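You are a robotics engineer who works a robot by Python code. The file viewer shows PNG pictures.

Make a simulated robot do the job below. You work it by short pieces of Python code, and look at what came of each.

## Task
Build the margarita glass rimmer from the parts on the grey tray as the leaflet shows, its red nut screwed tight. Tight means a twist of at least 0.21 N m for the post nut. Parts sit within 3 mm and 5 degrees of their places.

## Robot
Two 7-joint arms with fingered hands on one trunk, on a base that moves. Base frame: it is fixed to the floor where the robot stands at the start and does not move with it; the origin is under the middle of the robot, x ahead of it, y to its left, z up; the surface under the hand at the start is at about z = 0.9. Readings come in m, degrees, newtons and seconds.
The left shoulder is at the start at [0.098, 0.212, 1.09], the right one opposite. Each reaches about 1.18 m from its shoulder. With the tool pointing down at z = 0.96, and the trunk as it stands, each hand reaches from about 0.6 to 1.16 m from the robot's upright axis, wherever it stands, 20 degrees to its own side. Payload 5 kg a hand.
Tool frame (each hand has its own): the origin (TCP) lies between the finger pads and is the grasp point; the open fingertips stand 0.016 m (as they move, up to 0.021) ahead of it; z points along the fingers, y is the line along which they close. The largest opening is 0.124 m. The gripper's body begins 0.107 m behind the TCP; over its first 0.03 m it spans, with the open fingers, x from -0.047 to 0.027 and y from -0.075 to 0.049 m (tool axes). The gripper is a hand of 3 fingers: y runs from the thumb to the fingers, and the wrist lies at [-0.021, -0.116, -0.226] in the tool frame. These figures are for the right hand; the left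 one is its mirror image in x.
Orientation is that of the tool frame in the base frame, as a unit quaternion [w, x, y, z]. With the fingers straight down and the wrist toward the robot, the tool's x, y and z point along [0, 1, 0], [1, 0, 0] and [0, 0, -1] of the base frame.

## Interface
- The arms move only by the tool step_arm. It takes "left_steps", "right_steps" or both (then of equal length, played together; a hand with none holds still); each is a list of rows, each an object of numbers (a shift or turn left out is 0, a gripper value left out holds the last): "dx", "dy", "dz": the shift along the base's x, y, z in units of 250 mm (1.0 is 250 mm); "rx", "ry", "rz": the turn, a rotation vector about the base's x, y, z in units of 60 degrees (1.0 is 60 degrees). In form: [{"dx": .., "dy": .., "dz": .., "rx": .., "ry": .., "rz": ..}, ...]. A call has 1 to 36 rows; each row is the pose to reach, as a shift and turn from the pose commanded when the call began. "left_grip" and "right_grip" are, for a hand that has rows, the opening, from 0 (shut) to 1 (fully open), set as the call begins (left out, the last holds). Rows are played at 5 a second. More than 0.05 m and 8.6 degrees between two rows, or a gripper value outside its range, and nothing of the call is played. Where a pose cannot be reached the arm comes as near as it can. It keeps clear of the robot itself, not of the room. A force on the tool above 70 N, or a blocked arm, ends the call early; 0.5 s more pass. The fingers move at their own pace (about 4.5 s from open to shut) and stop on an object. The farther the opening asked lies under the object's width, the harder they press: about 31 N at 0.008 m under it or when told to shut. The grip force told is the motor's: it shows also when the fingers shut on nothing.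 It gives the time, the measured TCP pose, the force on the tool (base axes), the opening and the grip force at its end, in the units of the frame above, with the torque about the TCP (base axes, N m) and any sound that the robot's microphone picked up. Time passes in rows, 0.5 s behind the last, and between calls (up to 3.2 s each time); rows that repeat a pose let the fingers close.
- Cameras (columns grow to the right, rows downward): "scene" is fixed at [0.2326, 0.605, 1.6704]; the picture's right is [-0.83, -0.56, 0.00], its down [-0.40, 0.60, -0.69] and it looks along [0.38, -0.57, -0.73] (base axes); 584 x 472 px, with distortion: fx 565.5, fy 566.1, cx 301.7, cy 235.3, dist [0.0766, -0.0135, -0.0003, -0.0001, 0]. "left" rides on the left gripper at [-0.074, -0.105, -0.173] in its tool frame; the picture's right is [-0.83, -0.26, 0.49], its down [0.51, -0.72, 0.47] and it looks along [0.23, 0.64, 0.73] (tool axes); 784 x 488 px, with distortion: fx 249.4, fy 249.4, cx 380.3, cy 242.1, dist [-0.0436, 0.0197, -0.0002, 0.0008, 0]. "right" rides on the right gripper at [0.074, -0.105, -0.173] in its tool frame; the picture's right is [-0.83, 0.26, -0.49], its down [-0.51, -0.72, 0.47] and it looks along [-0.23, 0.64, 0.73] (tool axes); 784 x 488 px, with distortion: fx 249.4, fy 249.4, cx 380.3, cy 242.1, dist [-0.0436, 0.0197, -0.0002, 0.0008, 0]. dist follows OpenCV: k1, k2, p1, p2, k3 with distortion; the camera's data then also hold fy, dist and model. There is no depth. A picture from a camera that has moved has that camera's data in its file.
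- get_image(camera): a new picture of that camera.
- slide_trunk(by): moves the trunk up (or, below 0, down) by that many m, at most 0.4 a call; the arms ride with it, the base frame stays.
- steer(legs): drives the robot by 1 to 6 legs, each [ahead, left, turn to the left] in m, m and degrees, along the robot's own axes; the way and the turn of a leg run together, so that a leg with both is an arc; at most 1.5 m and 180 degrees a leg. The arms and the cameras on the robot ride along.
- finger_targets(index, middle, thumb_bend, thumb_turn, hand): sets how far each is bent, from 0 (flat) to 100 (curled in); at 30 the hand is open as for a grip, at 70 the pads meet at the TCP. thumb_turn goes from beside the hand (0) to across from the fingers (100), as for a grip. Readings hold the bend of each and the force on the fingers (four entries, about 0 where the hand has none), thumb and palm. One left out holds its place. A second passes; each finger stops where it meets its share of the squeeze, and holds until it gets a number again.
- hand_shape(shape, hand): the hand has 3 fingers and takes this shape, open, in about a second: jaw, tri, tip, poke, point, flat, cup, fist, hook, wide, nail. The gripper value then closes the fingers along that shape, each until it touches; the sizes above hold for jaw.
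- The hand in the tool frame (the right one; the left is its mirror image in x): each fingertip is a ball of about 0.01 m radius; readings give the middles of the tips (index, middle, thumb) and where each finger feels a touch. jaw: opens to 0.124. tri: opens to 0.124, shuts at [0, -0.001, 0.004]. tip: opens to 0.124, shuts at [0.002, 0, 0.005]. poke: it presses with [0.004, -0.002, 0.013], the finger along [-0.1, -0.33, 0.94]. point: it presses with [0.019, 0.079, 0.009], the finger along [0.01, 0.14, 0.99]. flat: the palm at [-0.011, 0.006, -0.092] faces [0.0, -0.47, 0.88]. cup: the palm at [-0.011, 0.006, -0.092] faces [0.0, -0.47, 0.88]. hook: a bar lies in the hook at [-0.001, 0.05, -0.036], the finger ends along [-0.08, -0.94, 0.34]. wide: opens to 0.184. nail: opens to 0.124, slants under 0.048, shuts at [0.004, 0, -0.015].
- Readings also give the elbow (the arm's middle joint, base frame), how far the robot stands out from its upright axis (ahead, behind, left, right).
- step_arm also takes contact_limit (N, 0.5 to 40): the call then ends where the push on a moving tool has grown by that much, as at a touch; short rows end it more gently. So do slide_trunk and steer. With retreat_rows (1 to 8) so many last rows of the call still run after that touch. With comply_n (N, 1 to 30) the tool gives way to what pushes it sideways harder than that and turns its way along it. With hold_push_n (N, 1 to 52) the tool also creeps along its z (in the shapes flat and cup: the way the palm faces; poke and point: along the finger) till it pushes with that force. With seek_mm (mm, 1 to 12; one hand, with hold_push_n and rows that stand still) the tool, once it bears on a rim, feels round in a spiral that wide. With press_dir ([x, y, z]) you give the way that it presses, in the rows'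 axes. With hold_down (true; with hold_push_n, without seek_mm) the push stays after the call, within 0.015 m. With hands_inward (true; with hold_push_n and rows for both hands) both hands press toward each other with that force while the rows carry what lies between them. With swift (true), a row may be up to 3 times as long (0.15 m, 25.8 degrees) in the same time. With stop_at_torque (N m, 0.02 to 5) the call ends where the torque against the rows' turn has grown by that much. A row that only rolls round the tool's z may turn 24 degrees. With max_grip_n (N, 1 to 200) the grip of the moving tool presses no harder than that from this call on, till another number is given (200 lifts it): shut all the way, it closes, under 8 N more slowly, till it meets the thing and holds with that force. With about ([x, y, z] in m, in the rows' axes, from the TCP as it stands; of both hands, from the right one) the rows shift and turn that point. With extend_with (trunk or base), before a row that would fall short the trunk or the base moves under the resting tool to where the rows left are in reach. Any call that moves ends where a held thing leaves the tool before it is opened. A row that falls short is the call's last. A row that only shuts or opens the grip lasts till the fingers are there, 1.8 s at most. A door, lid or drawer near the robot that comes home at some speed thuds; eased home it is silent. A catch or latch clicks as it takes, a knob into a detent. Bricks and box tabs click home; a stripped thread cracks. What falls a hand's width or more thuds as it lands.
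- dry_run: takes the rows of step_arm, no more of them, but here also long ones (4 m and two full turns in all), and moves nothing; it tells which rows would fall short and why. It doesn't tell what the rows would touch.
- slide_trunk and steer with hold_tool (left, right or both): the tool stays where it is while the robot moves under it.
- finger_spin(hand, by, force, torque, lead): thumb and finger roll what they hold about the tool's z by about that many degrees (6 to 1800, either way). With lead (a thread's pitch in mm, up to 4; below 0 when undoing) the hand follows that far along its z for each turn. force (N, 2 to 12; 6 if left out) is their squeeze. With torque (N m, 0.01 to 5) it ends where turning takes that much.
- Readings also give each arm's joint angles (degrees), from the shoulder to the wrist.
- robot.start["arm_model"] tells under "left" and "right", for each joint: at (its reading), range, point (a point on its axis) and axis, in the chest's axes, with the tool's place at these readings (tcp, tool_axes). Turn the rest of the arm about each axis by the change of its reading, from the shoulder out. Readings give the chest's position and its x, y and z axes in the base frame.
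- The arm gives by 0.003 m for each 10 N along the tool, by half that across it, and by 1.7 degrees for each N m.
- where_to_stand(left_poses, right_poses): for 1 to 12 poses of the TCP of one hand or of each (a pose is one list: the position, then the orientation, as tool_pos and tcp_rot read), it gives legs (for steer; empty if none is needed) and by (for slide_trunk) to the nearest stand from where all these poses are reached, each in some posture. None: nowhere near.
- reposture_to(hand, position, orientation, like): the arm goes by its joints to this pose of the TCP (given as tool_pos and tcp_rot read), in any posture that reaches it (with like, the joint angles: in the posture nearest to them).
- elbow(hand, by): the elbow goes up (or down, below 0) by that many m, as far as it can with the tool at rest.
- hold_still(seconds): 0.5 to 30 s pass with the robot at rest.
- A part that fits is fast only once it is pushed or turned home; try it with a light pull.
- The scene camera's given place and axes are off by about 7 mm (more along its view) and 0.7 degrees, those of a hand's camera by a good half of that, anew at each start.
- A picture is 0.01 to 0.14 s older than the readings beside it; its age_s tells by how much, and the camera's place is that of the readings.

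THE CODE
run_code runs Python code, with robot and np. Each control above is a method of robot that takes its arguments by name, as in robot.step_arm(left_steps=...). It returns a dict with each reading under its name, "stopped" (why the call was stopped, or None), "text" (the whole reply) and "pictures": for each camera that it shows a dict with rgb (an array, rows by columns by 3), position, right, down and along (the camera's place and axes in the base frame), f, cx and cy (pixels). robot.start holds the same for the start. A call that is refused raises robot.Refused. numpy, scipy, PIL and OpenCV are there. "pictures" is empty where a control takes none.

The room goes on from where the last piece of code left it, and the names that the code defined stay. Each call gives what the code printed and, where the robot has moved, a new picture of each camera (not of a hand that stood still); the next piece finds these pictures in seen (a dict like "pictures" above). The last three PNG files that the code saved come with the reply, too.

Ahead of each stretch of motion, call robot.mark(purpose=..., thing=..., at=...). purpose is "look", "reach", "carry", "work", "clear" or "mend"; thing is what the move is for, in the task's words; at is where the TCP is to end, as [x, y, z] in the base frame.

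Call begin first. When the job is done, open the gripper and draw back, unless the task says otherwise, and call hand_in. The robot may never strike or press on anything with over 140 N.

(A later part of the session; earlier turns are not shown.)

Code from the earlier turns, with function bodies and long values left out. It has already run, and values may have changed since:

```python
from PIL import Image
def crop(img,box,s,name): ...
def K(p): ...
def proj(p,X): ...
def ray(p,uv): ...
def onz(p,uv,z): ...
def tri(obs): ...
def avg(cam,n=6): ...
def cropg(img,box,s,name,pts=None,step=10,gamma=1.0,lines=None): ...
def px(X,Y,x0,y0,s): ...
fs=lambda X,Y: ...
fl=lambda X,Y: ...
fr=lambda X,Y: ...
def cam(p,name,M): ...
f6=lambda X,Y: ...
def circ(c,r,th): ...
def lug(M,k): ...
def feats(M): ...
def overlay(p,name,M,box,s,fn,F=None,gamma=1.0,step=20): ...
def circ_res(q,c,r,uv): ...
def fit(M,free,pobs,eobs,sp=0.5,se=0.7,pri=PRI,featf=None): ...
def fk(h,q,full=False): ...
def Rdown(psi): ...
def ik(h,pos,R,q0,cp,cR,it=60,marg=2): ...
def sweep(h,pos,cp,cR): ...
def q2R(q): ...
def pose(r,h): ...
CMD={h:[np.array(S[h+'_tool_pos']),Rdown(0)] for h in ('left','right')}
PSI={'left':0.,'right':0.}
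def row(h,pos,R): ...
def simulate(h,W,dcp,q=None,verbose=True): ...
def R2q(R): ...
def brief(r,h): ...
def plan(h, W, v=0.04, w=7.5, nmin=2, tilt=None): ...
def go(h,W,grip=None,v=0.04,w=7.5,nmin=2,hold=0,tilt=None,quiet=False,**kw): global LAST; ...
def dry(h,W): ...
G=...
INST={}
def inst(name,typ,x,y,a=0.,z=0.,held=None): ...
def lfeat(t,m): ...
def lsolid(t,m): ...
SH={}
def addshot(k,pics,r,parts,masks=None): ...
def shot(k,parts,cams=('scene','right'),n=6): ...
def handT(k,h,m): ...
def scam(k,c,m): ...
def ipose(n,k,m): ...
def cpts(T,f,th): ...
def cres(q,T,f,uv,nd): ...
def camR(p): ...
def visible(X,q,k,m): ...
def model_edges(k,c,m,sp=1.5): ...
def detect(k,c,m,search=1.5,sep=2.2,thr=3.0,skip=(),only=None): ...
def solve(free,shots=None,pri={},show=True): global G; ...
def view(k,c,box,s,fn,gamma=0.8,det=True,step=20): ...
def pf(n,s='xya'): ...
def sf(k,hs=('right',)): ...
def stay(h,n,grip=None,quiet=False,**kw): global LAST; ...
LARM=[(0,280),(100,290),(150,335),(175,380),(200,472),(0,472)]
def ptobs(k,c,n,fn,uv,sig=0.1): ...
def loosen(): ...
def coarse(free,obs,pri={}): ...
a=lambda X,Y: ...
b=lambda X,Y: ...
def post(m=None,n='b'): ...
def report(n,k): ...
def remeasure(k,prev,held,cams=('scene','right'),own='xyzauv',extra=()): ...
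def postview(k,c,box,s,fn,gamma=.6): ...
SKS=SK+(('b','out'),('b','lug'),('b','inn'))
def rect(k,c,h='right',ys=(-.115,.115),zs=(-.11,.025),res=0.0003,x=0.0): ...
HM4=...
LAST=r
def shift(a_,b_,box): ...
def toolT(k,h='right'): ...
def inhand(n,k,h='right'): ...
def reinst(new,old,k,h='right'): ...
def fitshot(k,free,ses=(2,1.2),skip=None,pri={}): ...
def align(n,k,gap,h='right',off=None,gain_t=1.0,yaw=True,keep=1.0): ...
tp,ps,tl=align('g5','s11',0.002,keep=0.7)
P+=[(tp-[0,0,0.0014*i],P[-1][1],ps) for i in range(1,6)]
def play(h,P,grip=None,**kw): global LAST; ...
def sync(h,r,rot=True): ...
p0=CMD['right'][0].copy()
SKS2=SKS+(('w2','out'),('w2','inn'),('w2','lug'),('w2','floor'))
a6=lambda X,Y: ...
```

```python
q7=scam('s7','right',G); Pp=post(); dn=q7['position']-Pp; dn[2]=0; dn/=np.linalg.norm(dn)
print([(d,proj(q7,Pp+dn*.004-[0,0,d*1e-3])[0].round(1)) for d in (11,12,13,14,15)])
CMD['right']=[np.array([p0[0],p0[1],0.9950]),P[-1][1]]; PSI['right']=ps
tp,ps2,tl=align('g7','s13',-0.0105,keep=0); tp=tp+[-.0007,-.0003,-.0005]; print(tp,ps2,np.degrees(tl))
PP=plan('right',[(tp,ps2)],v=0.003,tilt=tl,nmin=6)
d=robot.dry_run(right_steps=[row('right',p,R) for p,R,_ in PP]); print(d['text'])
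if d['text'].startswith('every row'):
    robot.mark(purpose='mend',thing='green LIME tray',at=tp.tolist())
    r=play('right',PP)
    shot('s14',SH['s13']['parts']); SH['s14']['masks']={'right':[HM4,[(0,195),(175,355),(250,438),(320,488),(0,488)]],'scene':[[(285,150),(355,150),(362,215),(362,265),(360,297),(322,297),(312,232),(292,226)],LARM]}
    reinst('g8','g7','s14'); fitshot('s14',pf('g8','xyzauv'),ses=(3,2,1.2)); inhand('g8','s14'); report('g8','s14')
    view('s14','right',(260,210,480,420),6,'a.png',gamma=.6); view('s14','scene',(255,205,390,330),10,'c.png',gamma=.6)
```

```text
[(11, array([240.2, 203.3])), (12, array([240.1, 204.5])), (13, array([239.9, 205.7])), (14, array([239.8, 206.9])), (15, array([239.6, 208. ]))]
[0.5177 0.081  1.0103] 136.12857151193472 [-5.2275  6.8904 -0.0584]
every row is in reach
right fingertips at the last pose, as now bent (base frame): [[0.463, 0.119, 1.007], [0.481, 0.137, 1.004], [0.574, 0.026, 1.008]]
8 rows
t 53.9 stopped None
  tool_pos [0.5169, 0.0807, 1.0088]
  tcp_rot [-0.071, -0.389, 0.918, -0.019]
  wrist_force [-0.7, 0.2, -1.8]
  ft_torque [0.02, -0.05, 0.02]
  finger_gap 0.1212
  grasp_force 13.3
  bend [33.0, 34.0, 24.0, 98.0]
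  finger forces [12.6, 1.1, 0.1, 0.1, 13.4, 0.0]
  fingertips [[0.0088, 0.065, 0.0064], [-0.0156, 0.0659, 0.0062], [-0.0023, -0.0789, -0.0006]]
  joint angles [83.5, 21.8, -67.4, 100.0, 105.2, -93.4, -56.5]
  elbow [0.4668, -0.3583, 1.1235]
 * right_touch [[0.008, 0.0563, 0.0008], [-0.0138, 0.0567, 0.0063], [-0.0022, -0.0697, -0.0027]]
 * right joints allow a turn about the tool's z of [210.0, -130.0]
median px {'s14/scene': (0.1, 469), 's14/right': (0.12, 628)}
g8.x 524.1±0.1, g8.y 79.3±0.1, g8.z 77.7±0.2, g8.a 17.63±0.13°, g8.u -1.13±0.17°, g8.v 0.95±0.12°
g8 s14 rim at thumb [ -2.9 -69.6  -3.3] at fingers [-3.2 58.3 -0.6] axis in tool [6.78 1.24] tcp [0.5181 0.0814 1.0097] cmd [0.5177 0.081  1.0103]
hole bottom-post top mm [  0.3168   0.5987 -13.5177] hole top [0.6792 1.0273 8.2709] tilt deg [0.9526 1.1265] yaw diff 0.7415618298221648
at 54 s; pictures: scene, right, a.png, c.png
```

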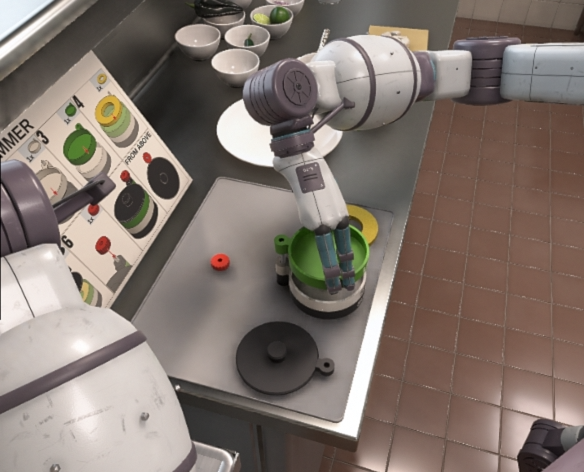

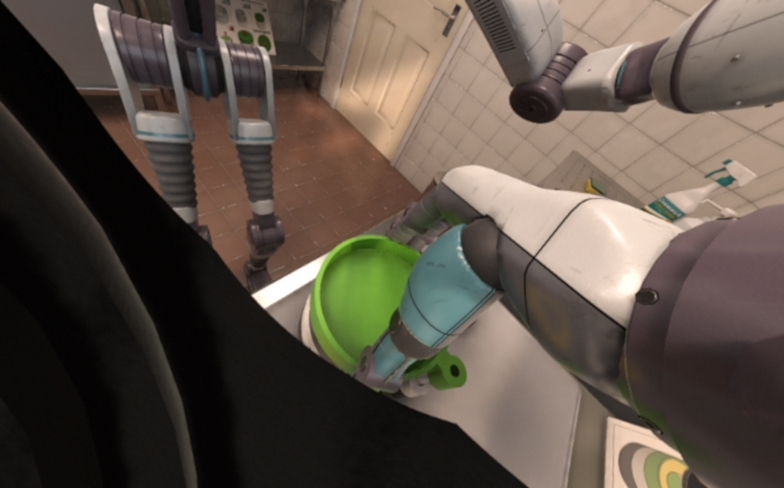

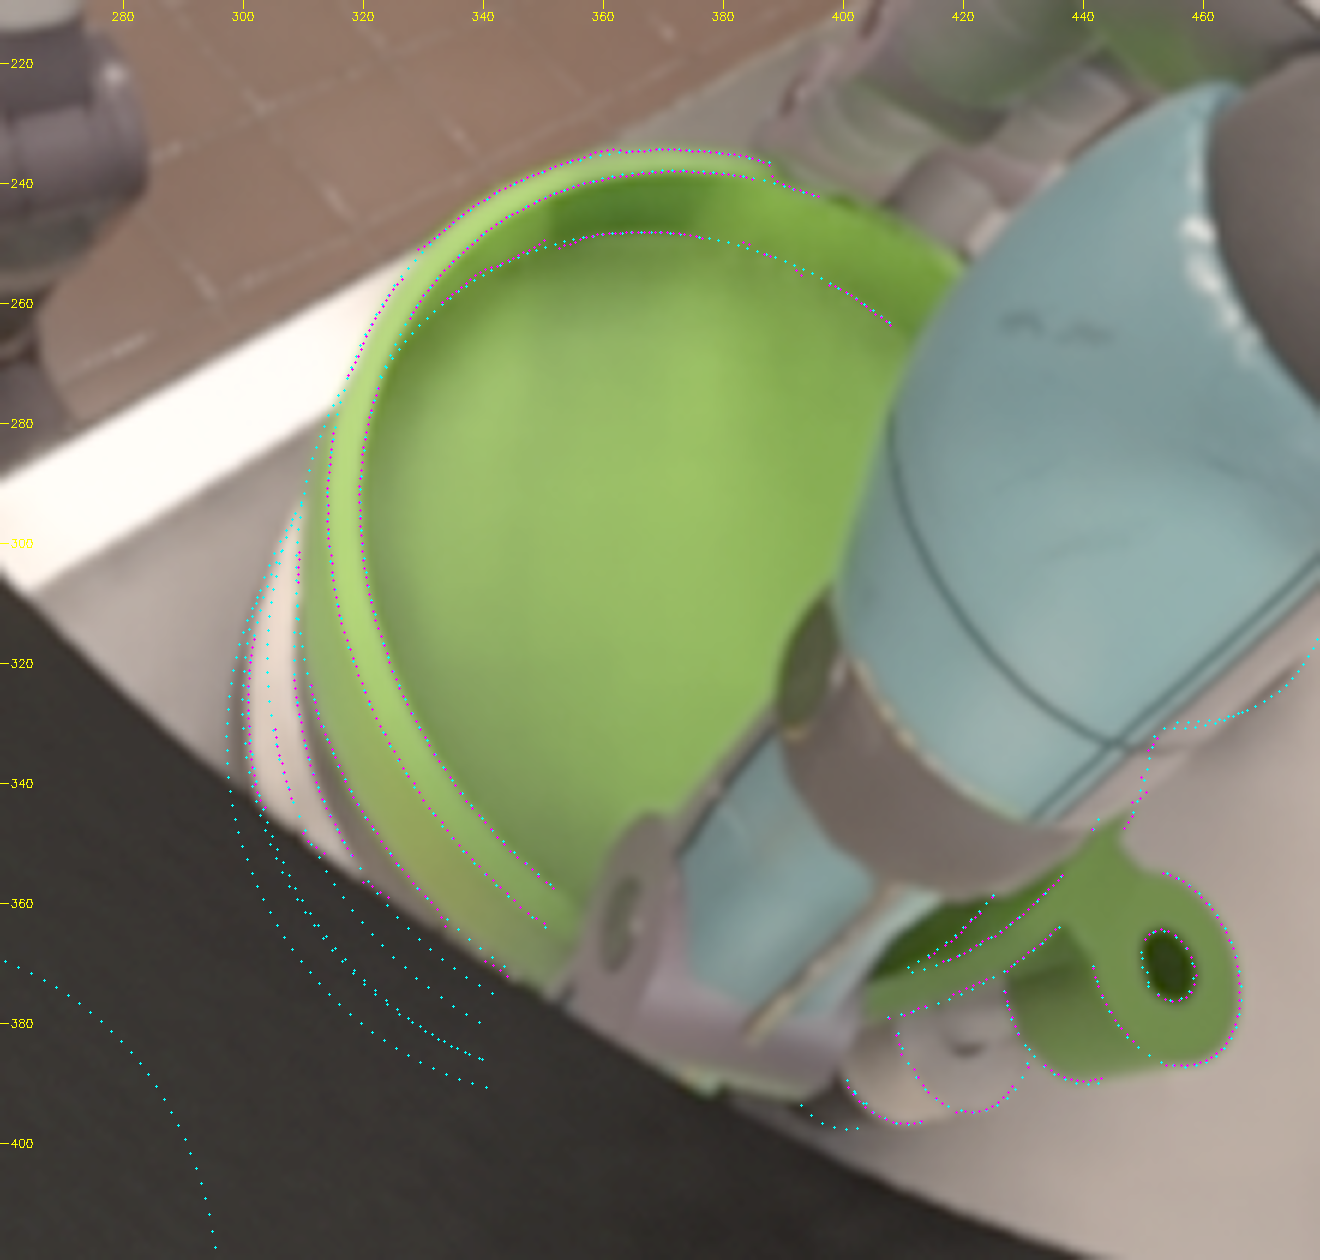

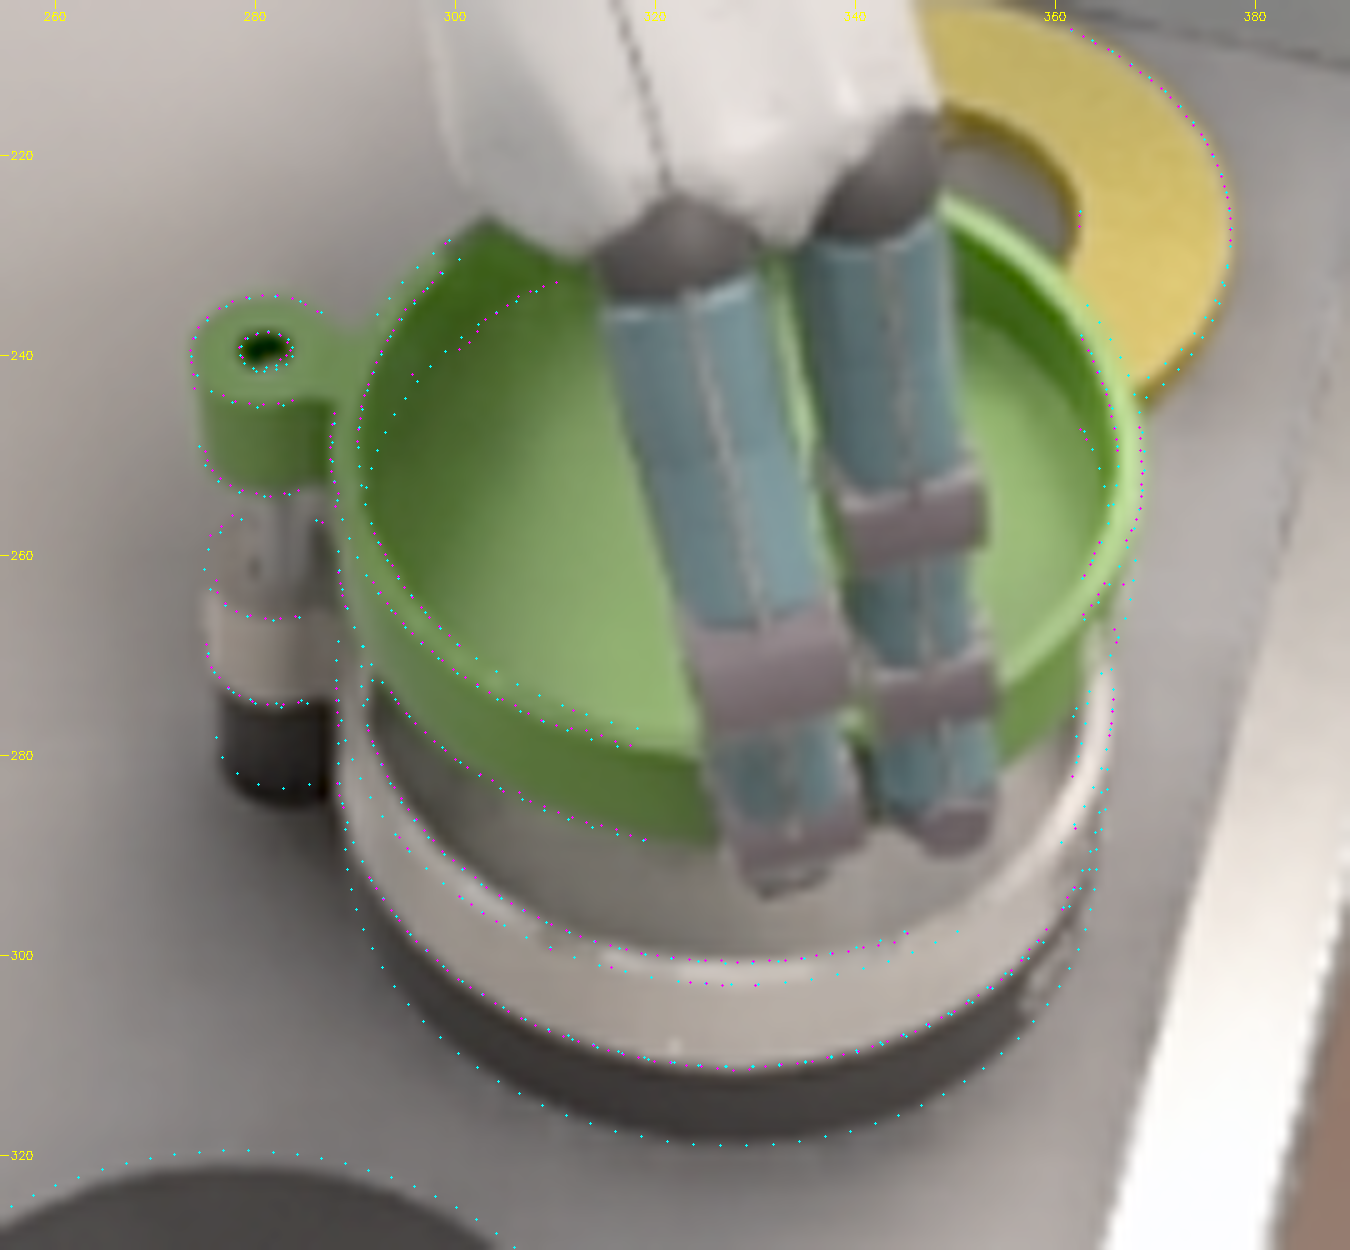

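```python
tp,ps2,tl=align('g8','s14',-0.0135,keep=1,gain_t=0.8); print(tp,ps2,np.degrees(tl))
PP=plan('right',[(tp,ps2)],v=0.003,tilt=tl,nmin=2)
PP+=[(tp-[0,0,0.0015*i],PP[-1][1],ps2) for i in range(1,5)]
robot.mark(purpose='carry',thing='green LIME tray',at=[tp[0],tp[1],0.976])
r=play('right',PP,contact_limit=2.5)
def track(k,prev,new,old,ses=(3,2,1.2),skip=None,masks=None):
    shot(k,SH[prev]['parts']); SH[k]['masks']=masks or SH[prev]['masks']; reinst(new,old,k); fitshot(k,pf(new,'xyzauv'),ses=ses,skip=skip); inhand(new,k); report(new,k)
    view(k,'right',(260,210,500,420),5,'a.png',gamma=.6)
SH['s14']['masks']['right'][1]=[(0,0),(260,295),(360,372),(470,420),(540,488),(0,488)]
track('s15','s14','g9','g8')
```

```text
[0.5168 0.0811 1.0089] 135.38700968211256 [-4.2467  6.184  -0.039 ]
6 rows
t 55.5 stopped None
  tool_pos [0.5151, 0.0797, 1.0029]
  tcp_rot [-0.064, -0.385, 0.921, -0.014]
  wrist_force [1.4, -0.7, -0.7]
  ft_torque [-0.03, -0.04, -0.08]
  finger_gap 0.1214
  grasp_force 14.1
  bend [32.0, 33.0, 22.0, 97.0]
  finger forces [9.9, 2.2, 0.1, 0.1, 13.4, 0.1]
  fingertips [[0.0087, 0.0667, 0.0052], [-0.0163, 0.0655, 0.0056], [-0.0003, -0.0775, 0.0]]
  joint angles [82.6, 22.3, -67.3, 100.8, 104.2, -92.1, -56.6]
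  elbow [0.4595, -0.3605, 1.1175]
 * right_touch [[0.0072, 0.0581, 0.0001], [-0.0152, 0.0584, 0.0065], [-0.0005, -0.0677, -0.0015]]
 * right joints allow a turn about the tool's z of [210.0, -130.0]
median px {'s15/scene': (0.1, 459), 's15/right': (0.12, 548)}
g9.x 522.1±0.1, g9.y 81.3±0.2, g9.z 71.6±0.2, g9.a 15.87±0.14°, g9.u 0.02±0.18°, g9.v 1.18±0.13°
g9 s15 rim at thumb [ -2.7 -67.9  -2.4] at fingers [-2.8 60.1 -1.6] axis in tool [6.42 0.38] tcp [0.5176 0.082  1.0033] cmd [0.5168 0.0811 1.0029]
hole bottom-post top mm [ -1.033    0.3384 -19.505 ] hole top [-0.5842  0.3317  2.2862] tilt deg [ 1.1796 -0.0175] yaw diff -1.0082293657707015
at 56 s; pictures: scene, right, a.png
```

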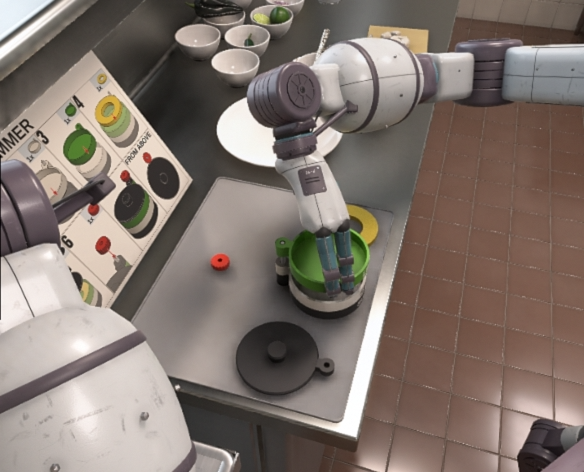

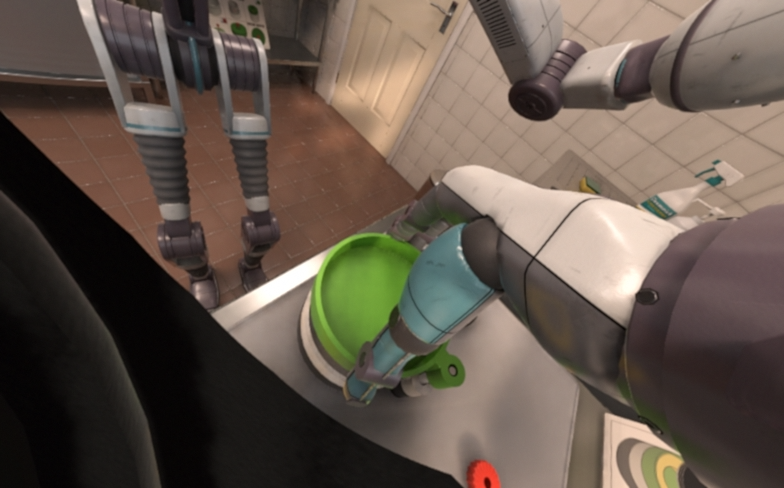

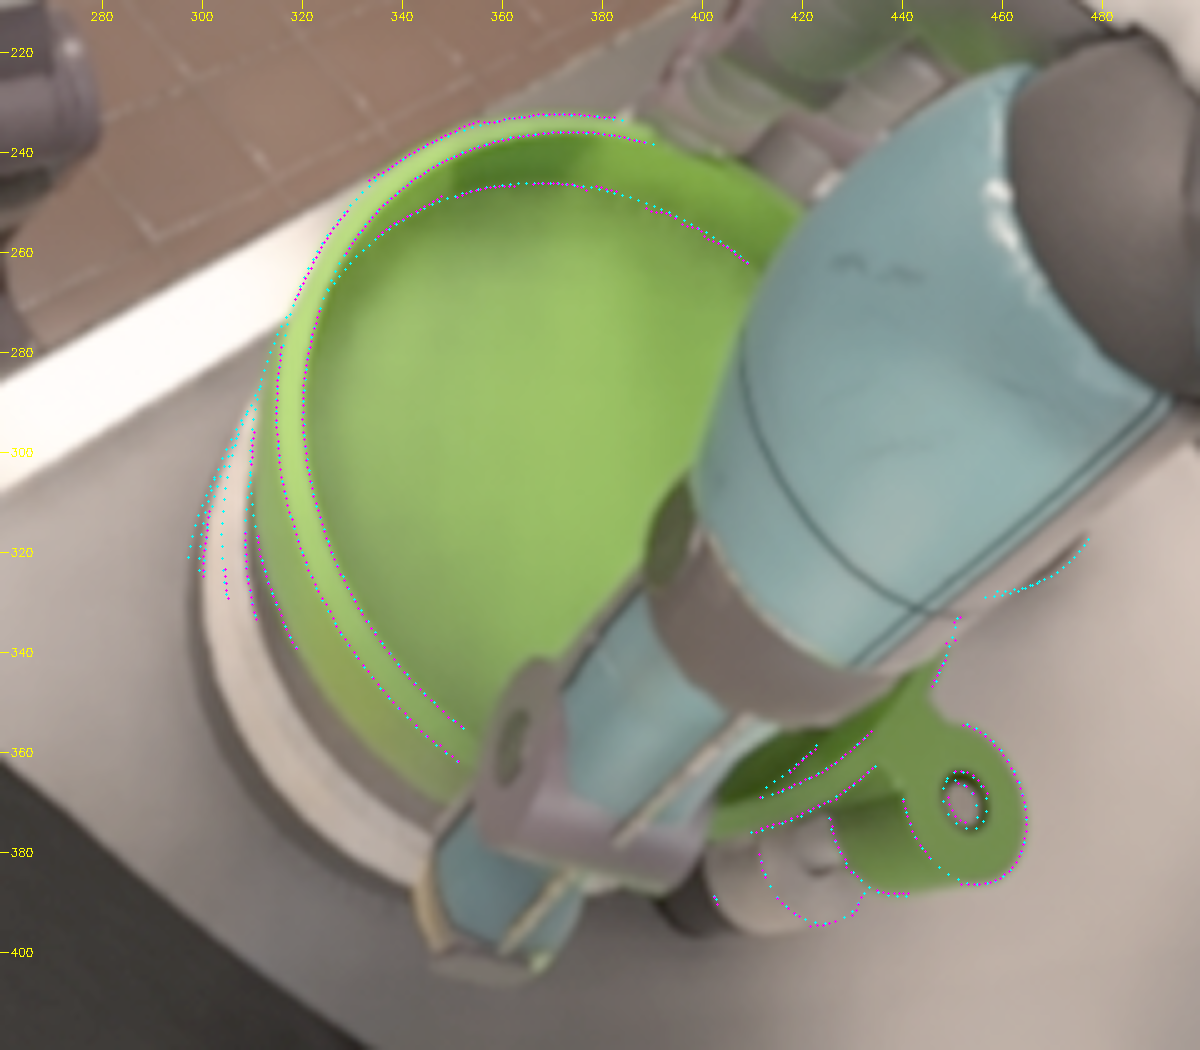

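```python
tp,ps2,tl=align('g9','s15',-0.0205,keep=1,gain_t=0.6); tp=tp+[.0002,-.0001,0]; print(tp,ps2,np.degrees(tl))
PP=plan('right',[(tp,ps2)],v=0.003,tilt=tl,nmin=2)
PP+=[(tp-[0,0,0.0265*i/10],PP[-1][1],ps2) for i in range(1,11)]
r=play('right',PP,contact_limit=3.5)
track('s16','s15','g10','g9',skip=SKS2,masks={'right':[HM4,[(0,200),(200,400),(330,488),(0,488)]],'scene':[[(285,120),(355,120),(362,215),(362,280),(360,312),(322,312),(312,250),(292,243)],LARM]})
```

```text
[0.5182 0.0793 1.0009] 136.39523904788325 [-4.3522  5.4008 -0.0658]
12 rows
t 58.8 stopped stopped in row 12 (right hand): the force on the tool changed by as much as was asked; the commanded pose now lies on the row's line, as far along as the tool got
  tool_pos [0.5179, 0.0787, 0.9763]
  tcp_rot [-0.057, -0.393, 0.918, -0.014]
  wrist_force [-0.4, -0.8, 0.2]
  ft_torque [-0.07, -0.13, -0.03]
  finger_gap 0.1212
  grasp_force 13.9
  bend [33.0, 33.0, 22.0, 97.0]
  finger forces [10.8, 2.7, 0.1, 0.0, 13.5, 0.0]
  fingertips [[0.0089, 0.0658, 0.0051], [-0.0148, 0.0658, 0.0061], [-0.0009, -0.0784, -0.0006]]
  joint angles [81.0, 22.4, -68.1, 100.1, 102.2, -91.7, -59.5]
  elbow [0.4566, -0.3637, 1.1061]
 * right_touch [[0.0079, 0.0584, -0.0002], [-0.0139, 0.0577, 0.0055], [-0.0003, -0.0686, -0.0025]]
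 * right joints allow a turn about the tool's z of [210.0, -130.0]
 * stopped in row 12 (right hand) the force on the tool changed by as much as was asked; the commanded pose now lies on the row's line, as far along as the tool got
median px {'s16/scene': (0.1, 334), 's16/right': (0.09, 613)}
g10.x 523.2±0.1, g10.y 79.8±0.1, g10.z 45.4±0.2, g10.a 17.44±0.15°, g10.u 0.53±0.17°, g10.v 0.82±0.13°
g10 s16 rim at thumb [ -2.7 -67.8  -2. ] at fingers [-2.7 60.2 -1.9] axis in tool [6.47 0.05] tcp [0.5188 0.0802 0.9771] cmd [0.5179 0.0787 0.9763]
hole bottom-post top mm [ -0.4707   0.8823 -45.0092] hole top [ -0.1571   0.6813 -23.2165] tilt deg [ 0.8243 -0.5282] yaw diff 0.5586162544600181
at 59 s; pictures: scene, right, a.png
```

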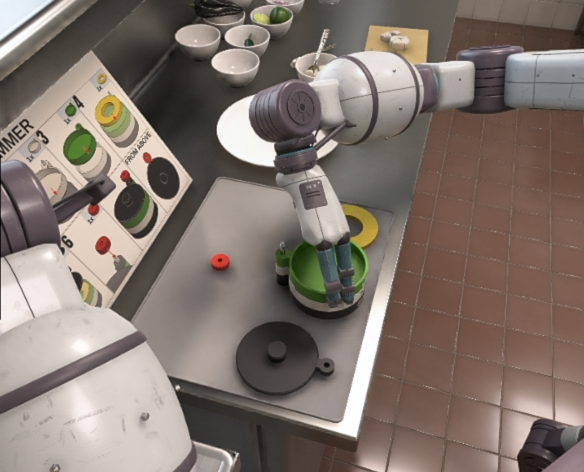

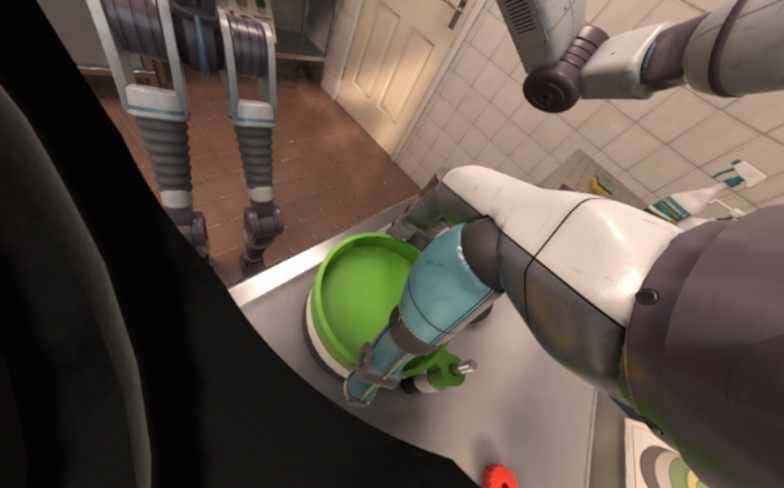

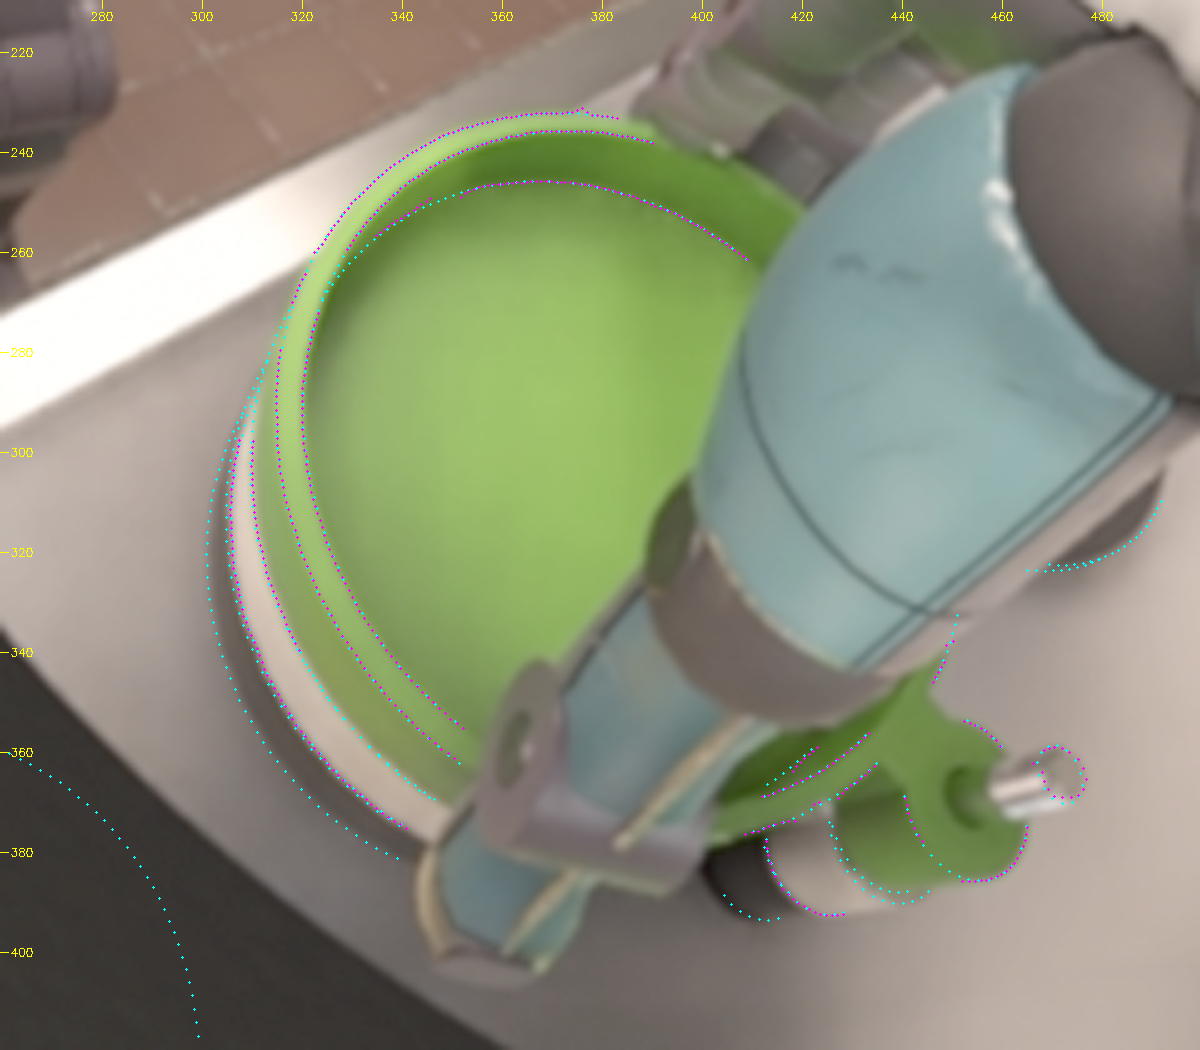

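```python
CMD['right']=[np.array([tp[0],tp[1],0.9760]),PP[-1][1]]; PSI['right']=ps2
p0=CMD['right'][0].copy(); ps0=PSI['right']
robot.mark(purpose='clear',thing='green LIME tray',at=(p0+[0.005,-0.008,0.055]).tolist())
r=stay('right',2,grip=0.82,quiet=True); print(r['right_finger_gap'],r['right_finger forces'],r['stopped'])
if r['right_finger_gap']>0.138:
    r=play('right',plan('right',[(p0+[0,0,0.025],ps0-2),(p0+[0.005,-0.008,0.055],ps0-15)],tilt=[0,0,0],v=0.02))
    psi=55.; ty=np.array([G['y.x'],G['y.y'],0.945])+0.044*Rdown(psi)[:,1]-0.004*Rdown(psi)[:,0]
    robot.mark(purpose='reach',thing='yellow sponge ring',at=[ty[0],ty[1],0.915])
    r=robot.hand_shape(shape='nail',hand='right'); brief(r,'right')
    r=play('right',plan('right',[(ty+[-0.012,0.012,0.075],psi+12),(ty+[0,0,0.03],psi),(ty,psi)],v=0.025,w=7),grip=0.042/0.124)
    inst('gs','tray',G['b.x'],G['b.y'],G['b.a']); INST['gs']['lev']=2
    shot('s17',['b','l','y','n','w2','gs'])
```

```text
0.1512 [0.1, 0.1, 0.1, 0.0, 0.1, 0.0] None
4 rows
t 61.6 stopped None
  tool_pos [0.523, 0.072, 1.03]
  tcp_rot [0.002, -0.27, 0.963, 0.0]
  wrist_force [-1.1, -0.4, -0.3]
  ft_torque [0.06, -0.05, -0.01]
  finger_gap 0.1512
  grasp_force 0.1
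  bend [25.0, 25.0, 0.0, 100.0]
  finger forces [0.1, 0.1, 0.0, 0.0, 0.1, 0.1]
  fingertips [[0.0094, 0.0851, -0.0045], [-0.0162, 0.0855, -0.0031], [-0.0005, -0.0853, -0.0049]]
  joint angles [81.4, 28.1, -63.1, 110.1, 97.1, -83.6, -45.7]
  elbow [0.4414, -0.4075, 1.1219]
 * right joints allow a turn about the tool's z of [190.0, -150.0]
t 62.5 stopped None
  tool_pos [0.5228, 0.0705, 1.0312]
  tcp_rot [0.002, -0.271, 0.963, 0.002]
  wrist_force [0.6, -0.1, -0.6]
  ft_torque [0.01, 0.01, 0.03]
  finger_gap 0.1239
  grasp_force 0.2
  bend [30.0, 91.0, 29.0, 97.0]
  finger forces [0.0, 0.0, 0.1, 0.1, 0.0, 0.1]
  fingertips [[0.0011, 0.0703, 0.0031], [-0.0134, -0.0028, -0.0533], [-0.0005, -0.0728, 0.0024]]
  joint angles [81.4, 28.1, -63.0, 110.0, 97.2, -83.6, -45.8]
  elbow [0.4414, -0.4075, 1.1219]
17 rows
t 66.4 stopped None
  tool_pos [0.595, -0.0306, 0.9443]
  tcp_rot [-0.001, 0.3, 0.954, -0.001]
  wrist_force [-0.4, 0.7, -0.9]
  ft_torque [0.02, -0.02, 0.04]
  finger_gap 0.0418
  grasp_force 0.0
  bend [67.0, 93.0, 49.0, 100.0]
  finger forces [0.1, 0.0, 0.1, 0.0, 0.1, 0.1]
  fingertips [[0.0033, 0.0308, -0.0147], [-0.0125, -0.005, -0.058], [0.0036, -0.0324, -0.0159]]
  joint angles [69.9, 44.1, -61.7, 119.9, 58.1, -65.8, 12.0]
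  elbow [0.3445, -0.5235, 1.0941]
 * right joints allow a turn about the tool's z of [80.0, -200.0]
at 66 s; pictures: scene, right
```

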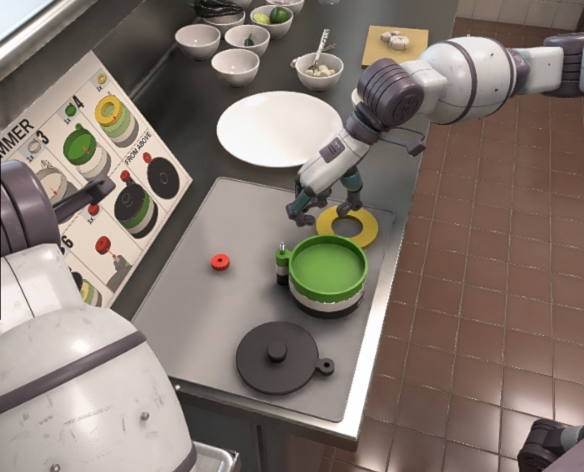

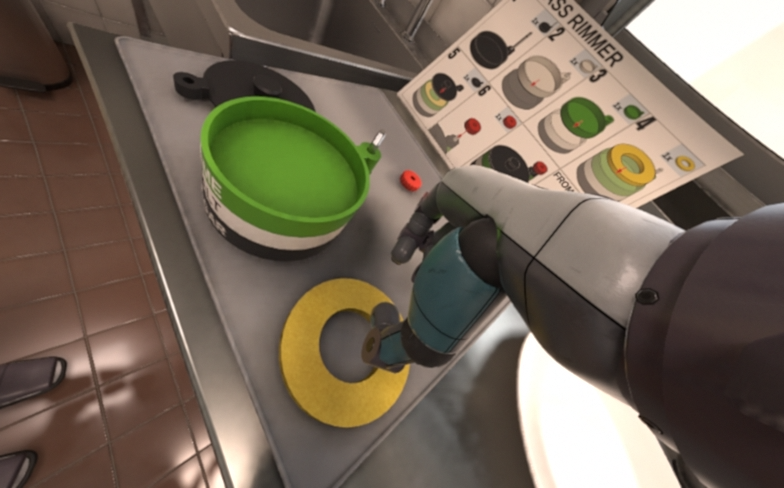

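```python
HM5=[(386,252),(420,190),(460,160),(784,190),(784,488),(690,488),(630,410),(560,365),(505,305),(452,362),(425,372),(395,378),(358,364),(358,340),(370,322),(368,302),(392,298),(404,315),(410,275),(395,268)]
SH['s17']['masks']={'right':[HM5],'scene':[[(282,205),(298,165),(360,110),(400,140),(366,175),(368,212),(340,222),(330,200),(320,228),(295,230)],LARM]}
fitshot('s17',pf('gs','xyzauv')+pf('w2','xy')+pf('y','xy'),skip=SKS2)
view('s17','right',(160,50,430,270),5.5,'a.png',gamma=.6)
Image.fromarray(rect('s17','scene',ys=(-.09,.09),zs=(-.1,.03),res=.00015,x=.003)).save('b.png')
view('s17','right',(270,190,450,435),5,'c.png',gamma=.6)
```

```text
median px {'s17/scene': (0.13, 557), 's17/right': (0.1, 1502)}
gs.x 524.6±0.1, gs.y 78.7±0.1, gs.z -0.5±0.1, gs.a 17.71±0.13°, gs.u 0.06±0.06°, gs.v -0.31±0.06°, w2.x 524.3±0.2, w2.y 78.9±0.2, y.x 567.9±0.2, y.y -64.4±0.1
at 66 s; pictures: a.png, b.png, c.png
```

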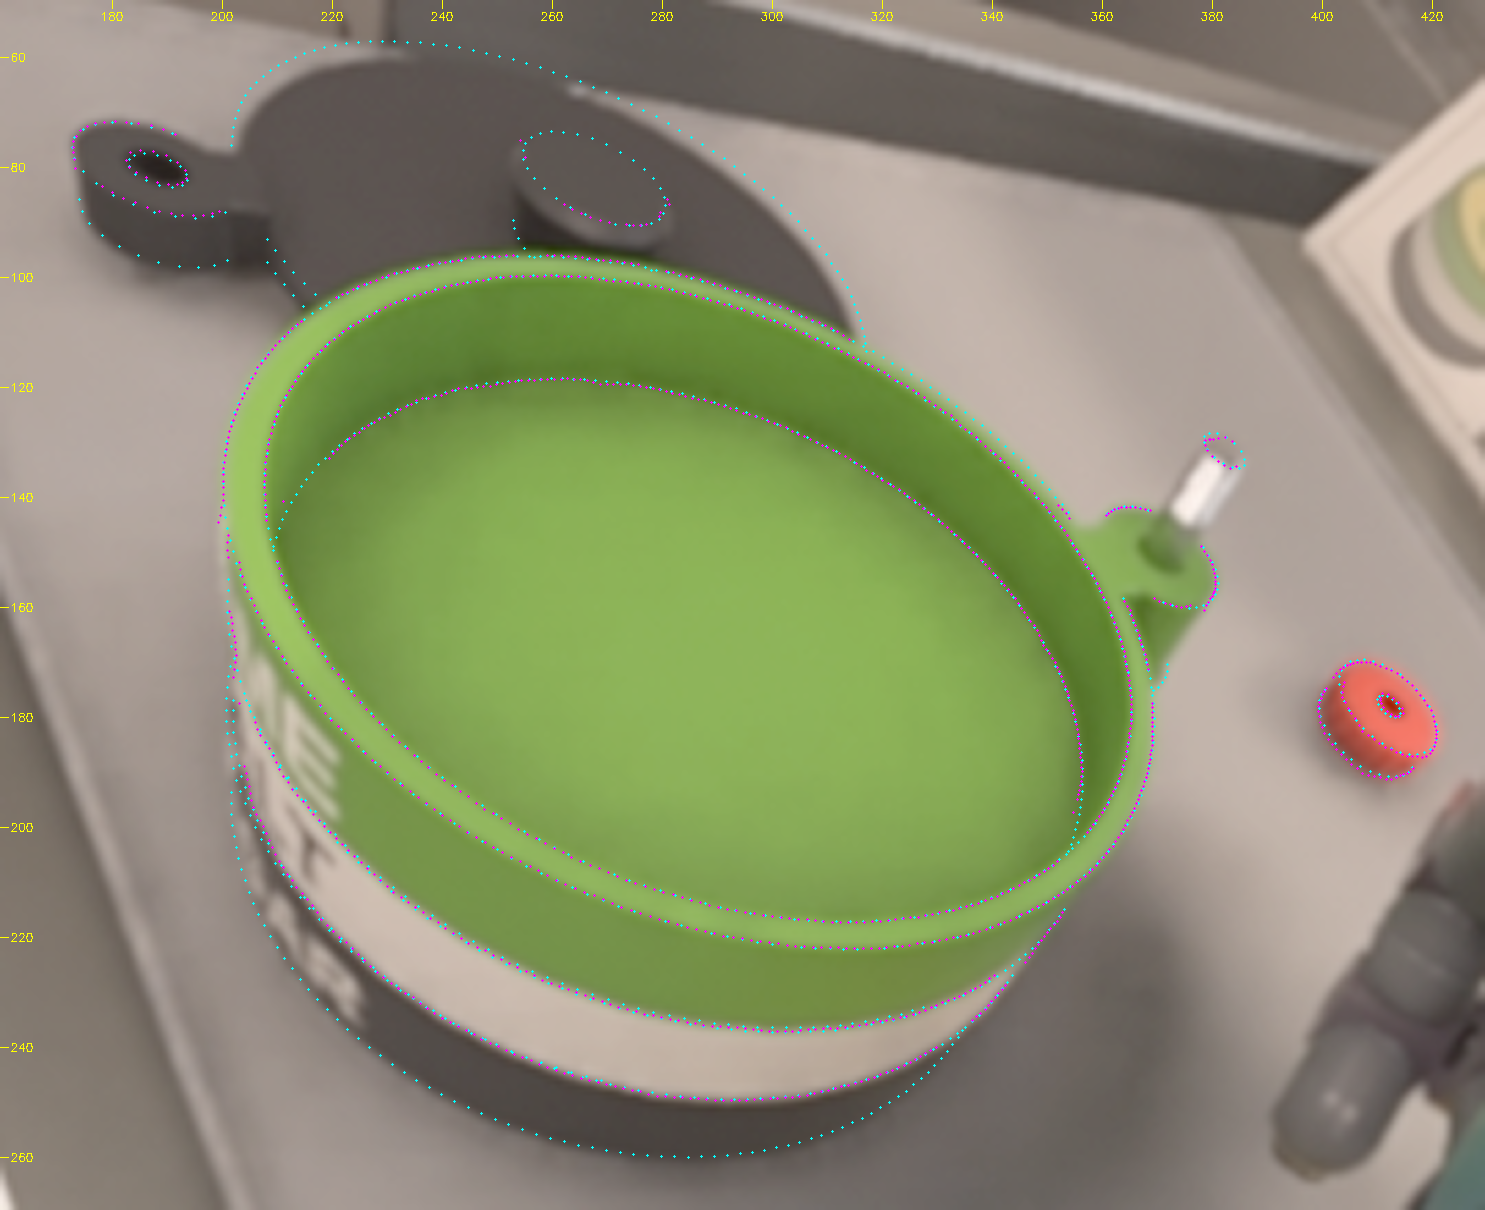

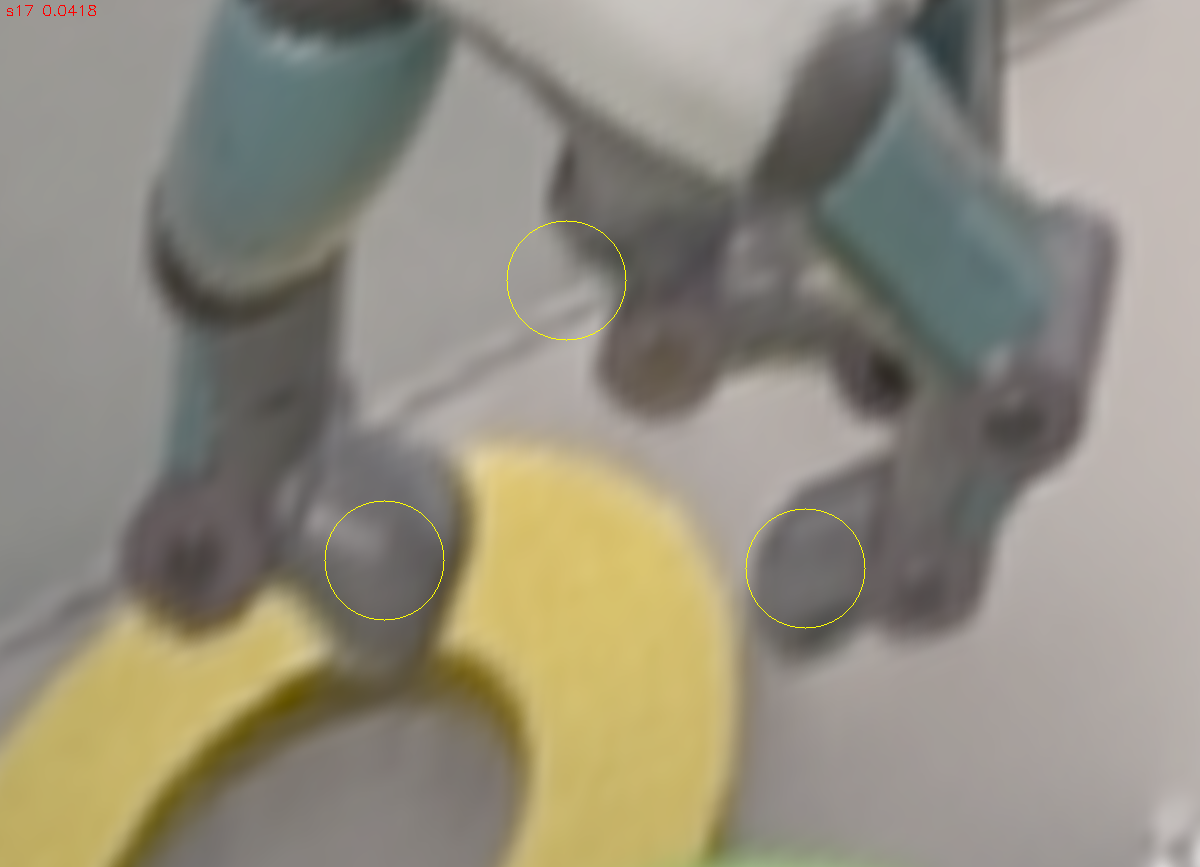

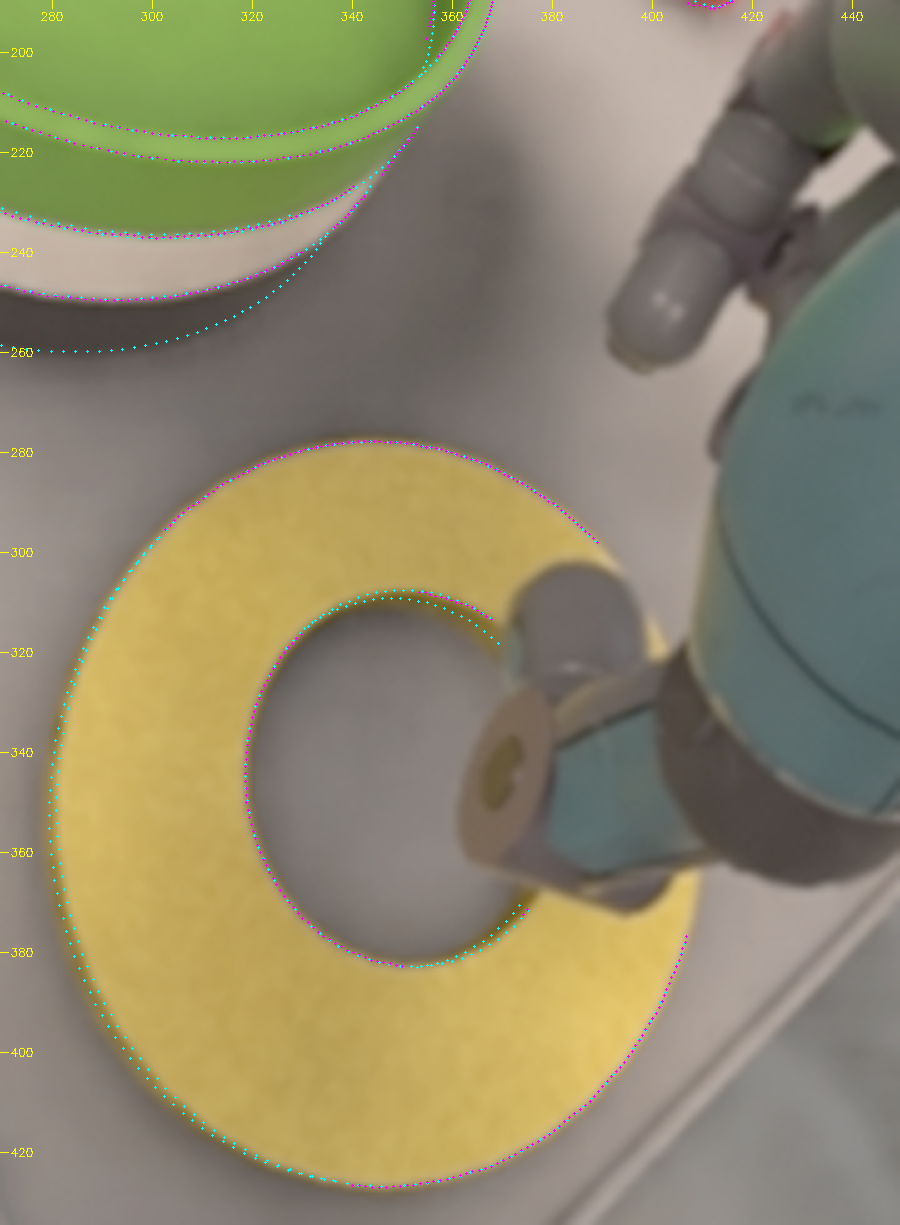

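```python
G['y.x'],G['y.y']=0.5671,-0.0635
ty=np.array([G['y.x'],G['y.y'],0.9095])+0.0445*Rdown(psi)[:,1]-0.0035*Rdown(psi)[:,0]
robot.mark(purpose='reach',thing='yellow sponge ring',at=[ty[0],ty[1],0.905])
r=play('right',plan('right',[(ty,psi)],v=0.005),contact_limit=3)
if not r['stopped']:
    r=stay('right',4,hold_push_n=3)
```

```text
11 rows
t 69.0 stopped None
  tool_pos [0.5945, -0.03, 0.9096]
  tcp_rot [-0.001, 0.3, 0.954, -0.001]
  wrist_force [0.1, -0.5, -0.2]
  ft_torque [0.01, 0.0, 0.02]
  finger_gap 0.0418
  grasp_force 0.2
  bend [67.0, 93.0, 49.0, 100.0]
  finger forces [0.0, 0.0, 0.0, 0.0, 0.0, 0.0]
  fingertips [[0.0033, 0.0308, -0.0147], [-0.0125, -0.005, -0.058], [0.0036, -0.0324, -0.0159]]
  joint angles [67.3, 43.8, -62.8, 118.3, 55.5, -63.2, 10.9]
  elbow [0.3304, -0.5196, 1.0775]
 * right joints allow a turn about the tool's z of [80.0, -200.0]
t 70.2 stopped None
  tool_pos [0.5941, -0.0295, 0.9046]
  tcp_rot [-0.001, 0.3, 0.954, -0.001]
  wrist_force [0.2, 0.2, 0.7]
  ft_torque [0.0, 0.03, 0.0]
  finger_gap 0.0418
  grasp_force 0.0
  bend [67.0, 93.0, 49.0, 100.0]
  finger forces [0.0, 0.0, 0.0, 0.0, 0.0, 0.0]
  fingertips [[0.0033, 0.0308, -0.0147], [-0.0125, -0.005, -0.058], [0.0036, -0.0324, -0.0159]]
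  joint angles [67.0, 43.7, -62.9, 118.1, 55.2, -62.9, 10.8]
  elbow [0.3313, -0.5163, 1.0747]
 * left_mean force [-0.05, 0.12, 0.06]
 * right_mean force [-0.03, 0.0, 0.03]
 * right joints allow a turn about the tool's z of [80.0, -200.0]
at 70 s; pictures: scene, right
```

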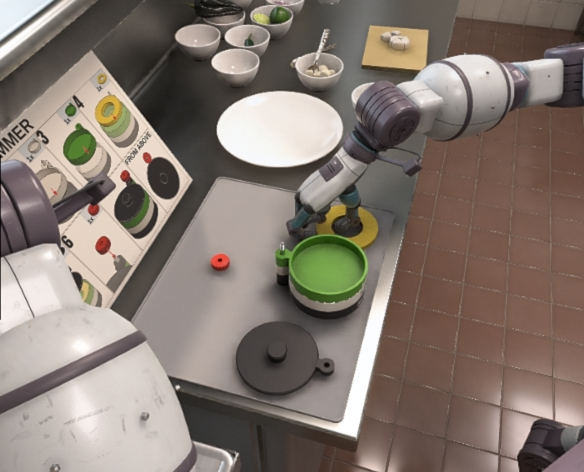

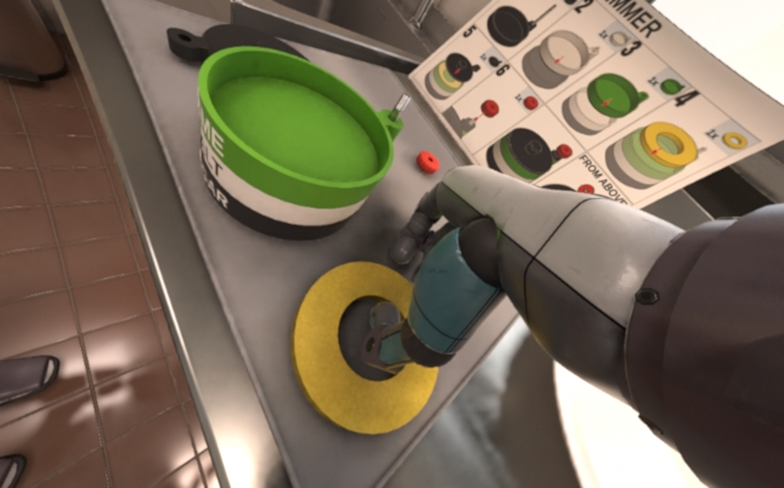

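```python
r=stay('right',6,hold_push_n=3)
```

```text
t 71.6 stopped None
  tool_pos [0.5952, -0.0297, 0.8992]
  tcp_rot [-0.001, 0.3, 0.954, 0.0]
  wrist_force [1.2, 0.5, 4.4]
  ft_torque [0.1, 0.02, 0.01]
  finger_gap 0.042
  grasp_force 0.1
  bend [68.0, 93.0, 49.0, 100.0]
  finger forces [3.7, 0.0, 0.0, 0.0, 0.1, 0.0]
  fingertips [[0.0033, 0.0312, -0.014], [-0.0125, -0.005, -0.058], [0.0036, -0.0324, -0.0159]]
  joint angles [66.5, 43.7, -63.0, 117.7, 54.9, -62.3, 10.5]
  elbow [0.3284, -0.519, 1.0727]
 * left_mean force [-0.03, -0.08, -0.17]
 * right_mean force [0.17, 0.17, 0.71]
 * right_touch [[0.0084, 0.0245, -0.0052], None, None]
 * right joints allow a turn about the tool's z of [80.0, -200.0]
at 72 s; pictures: scene, right
```

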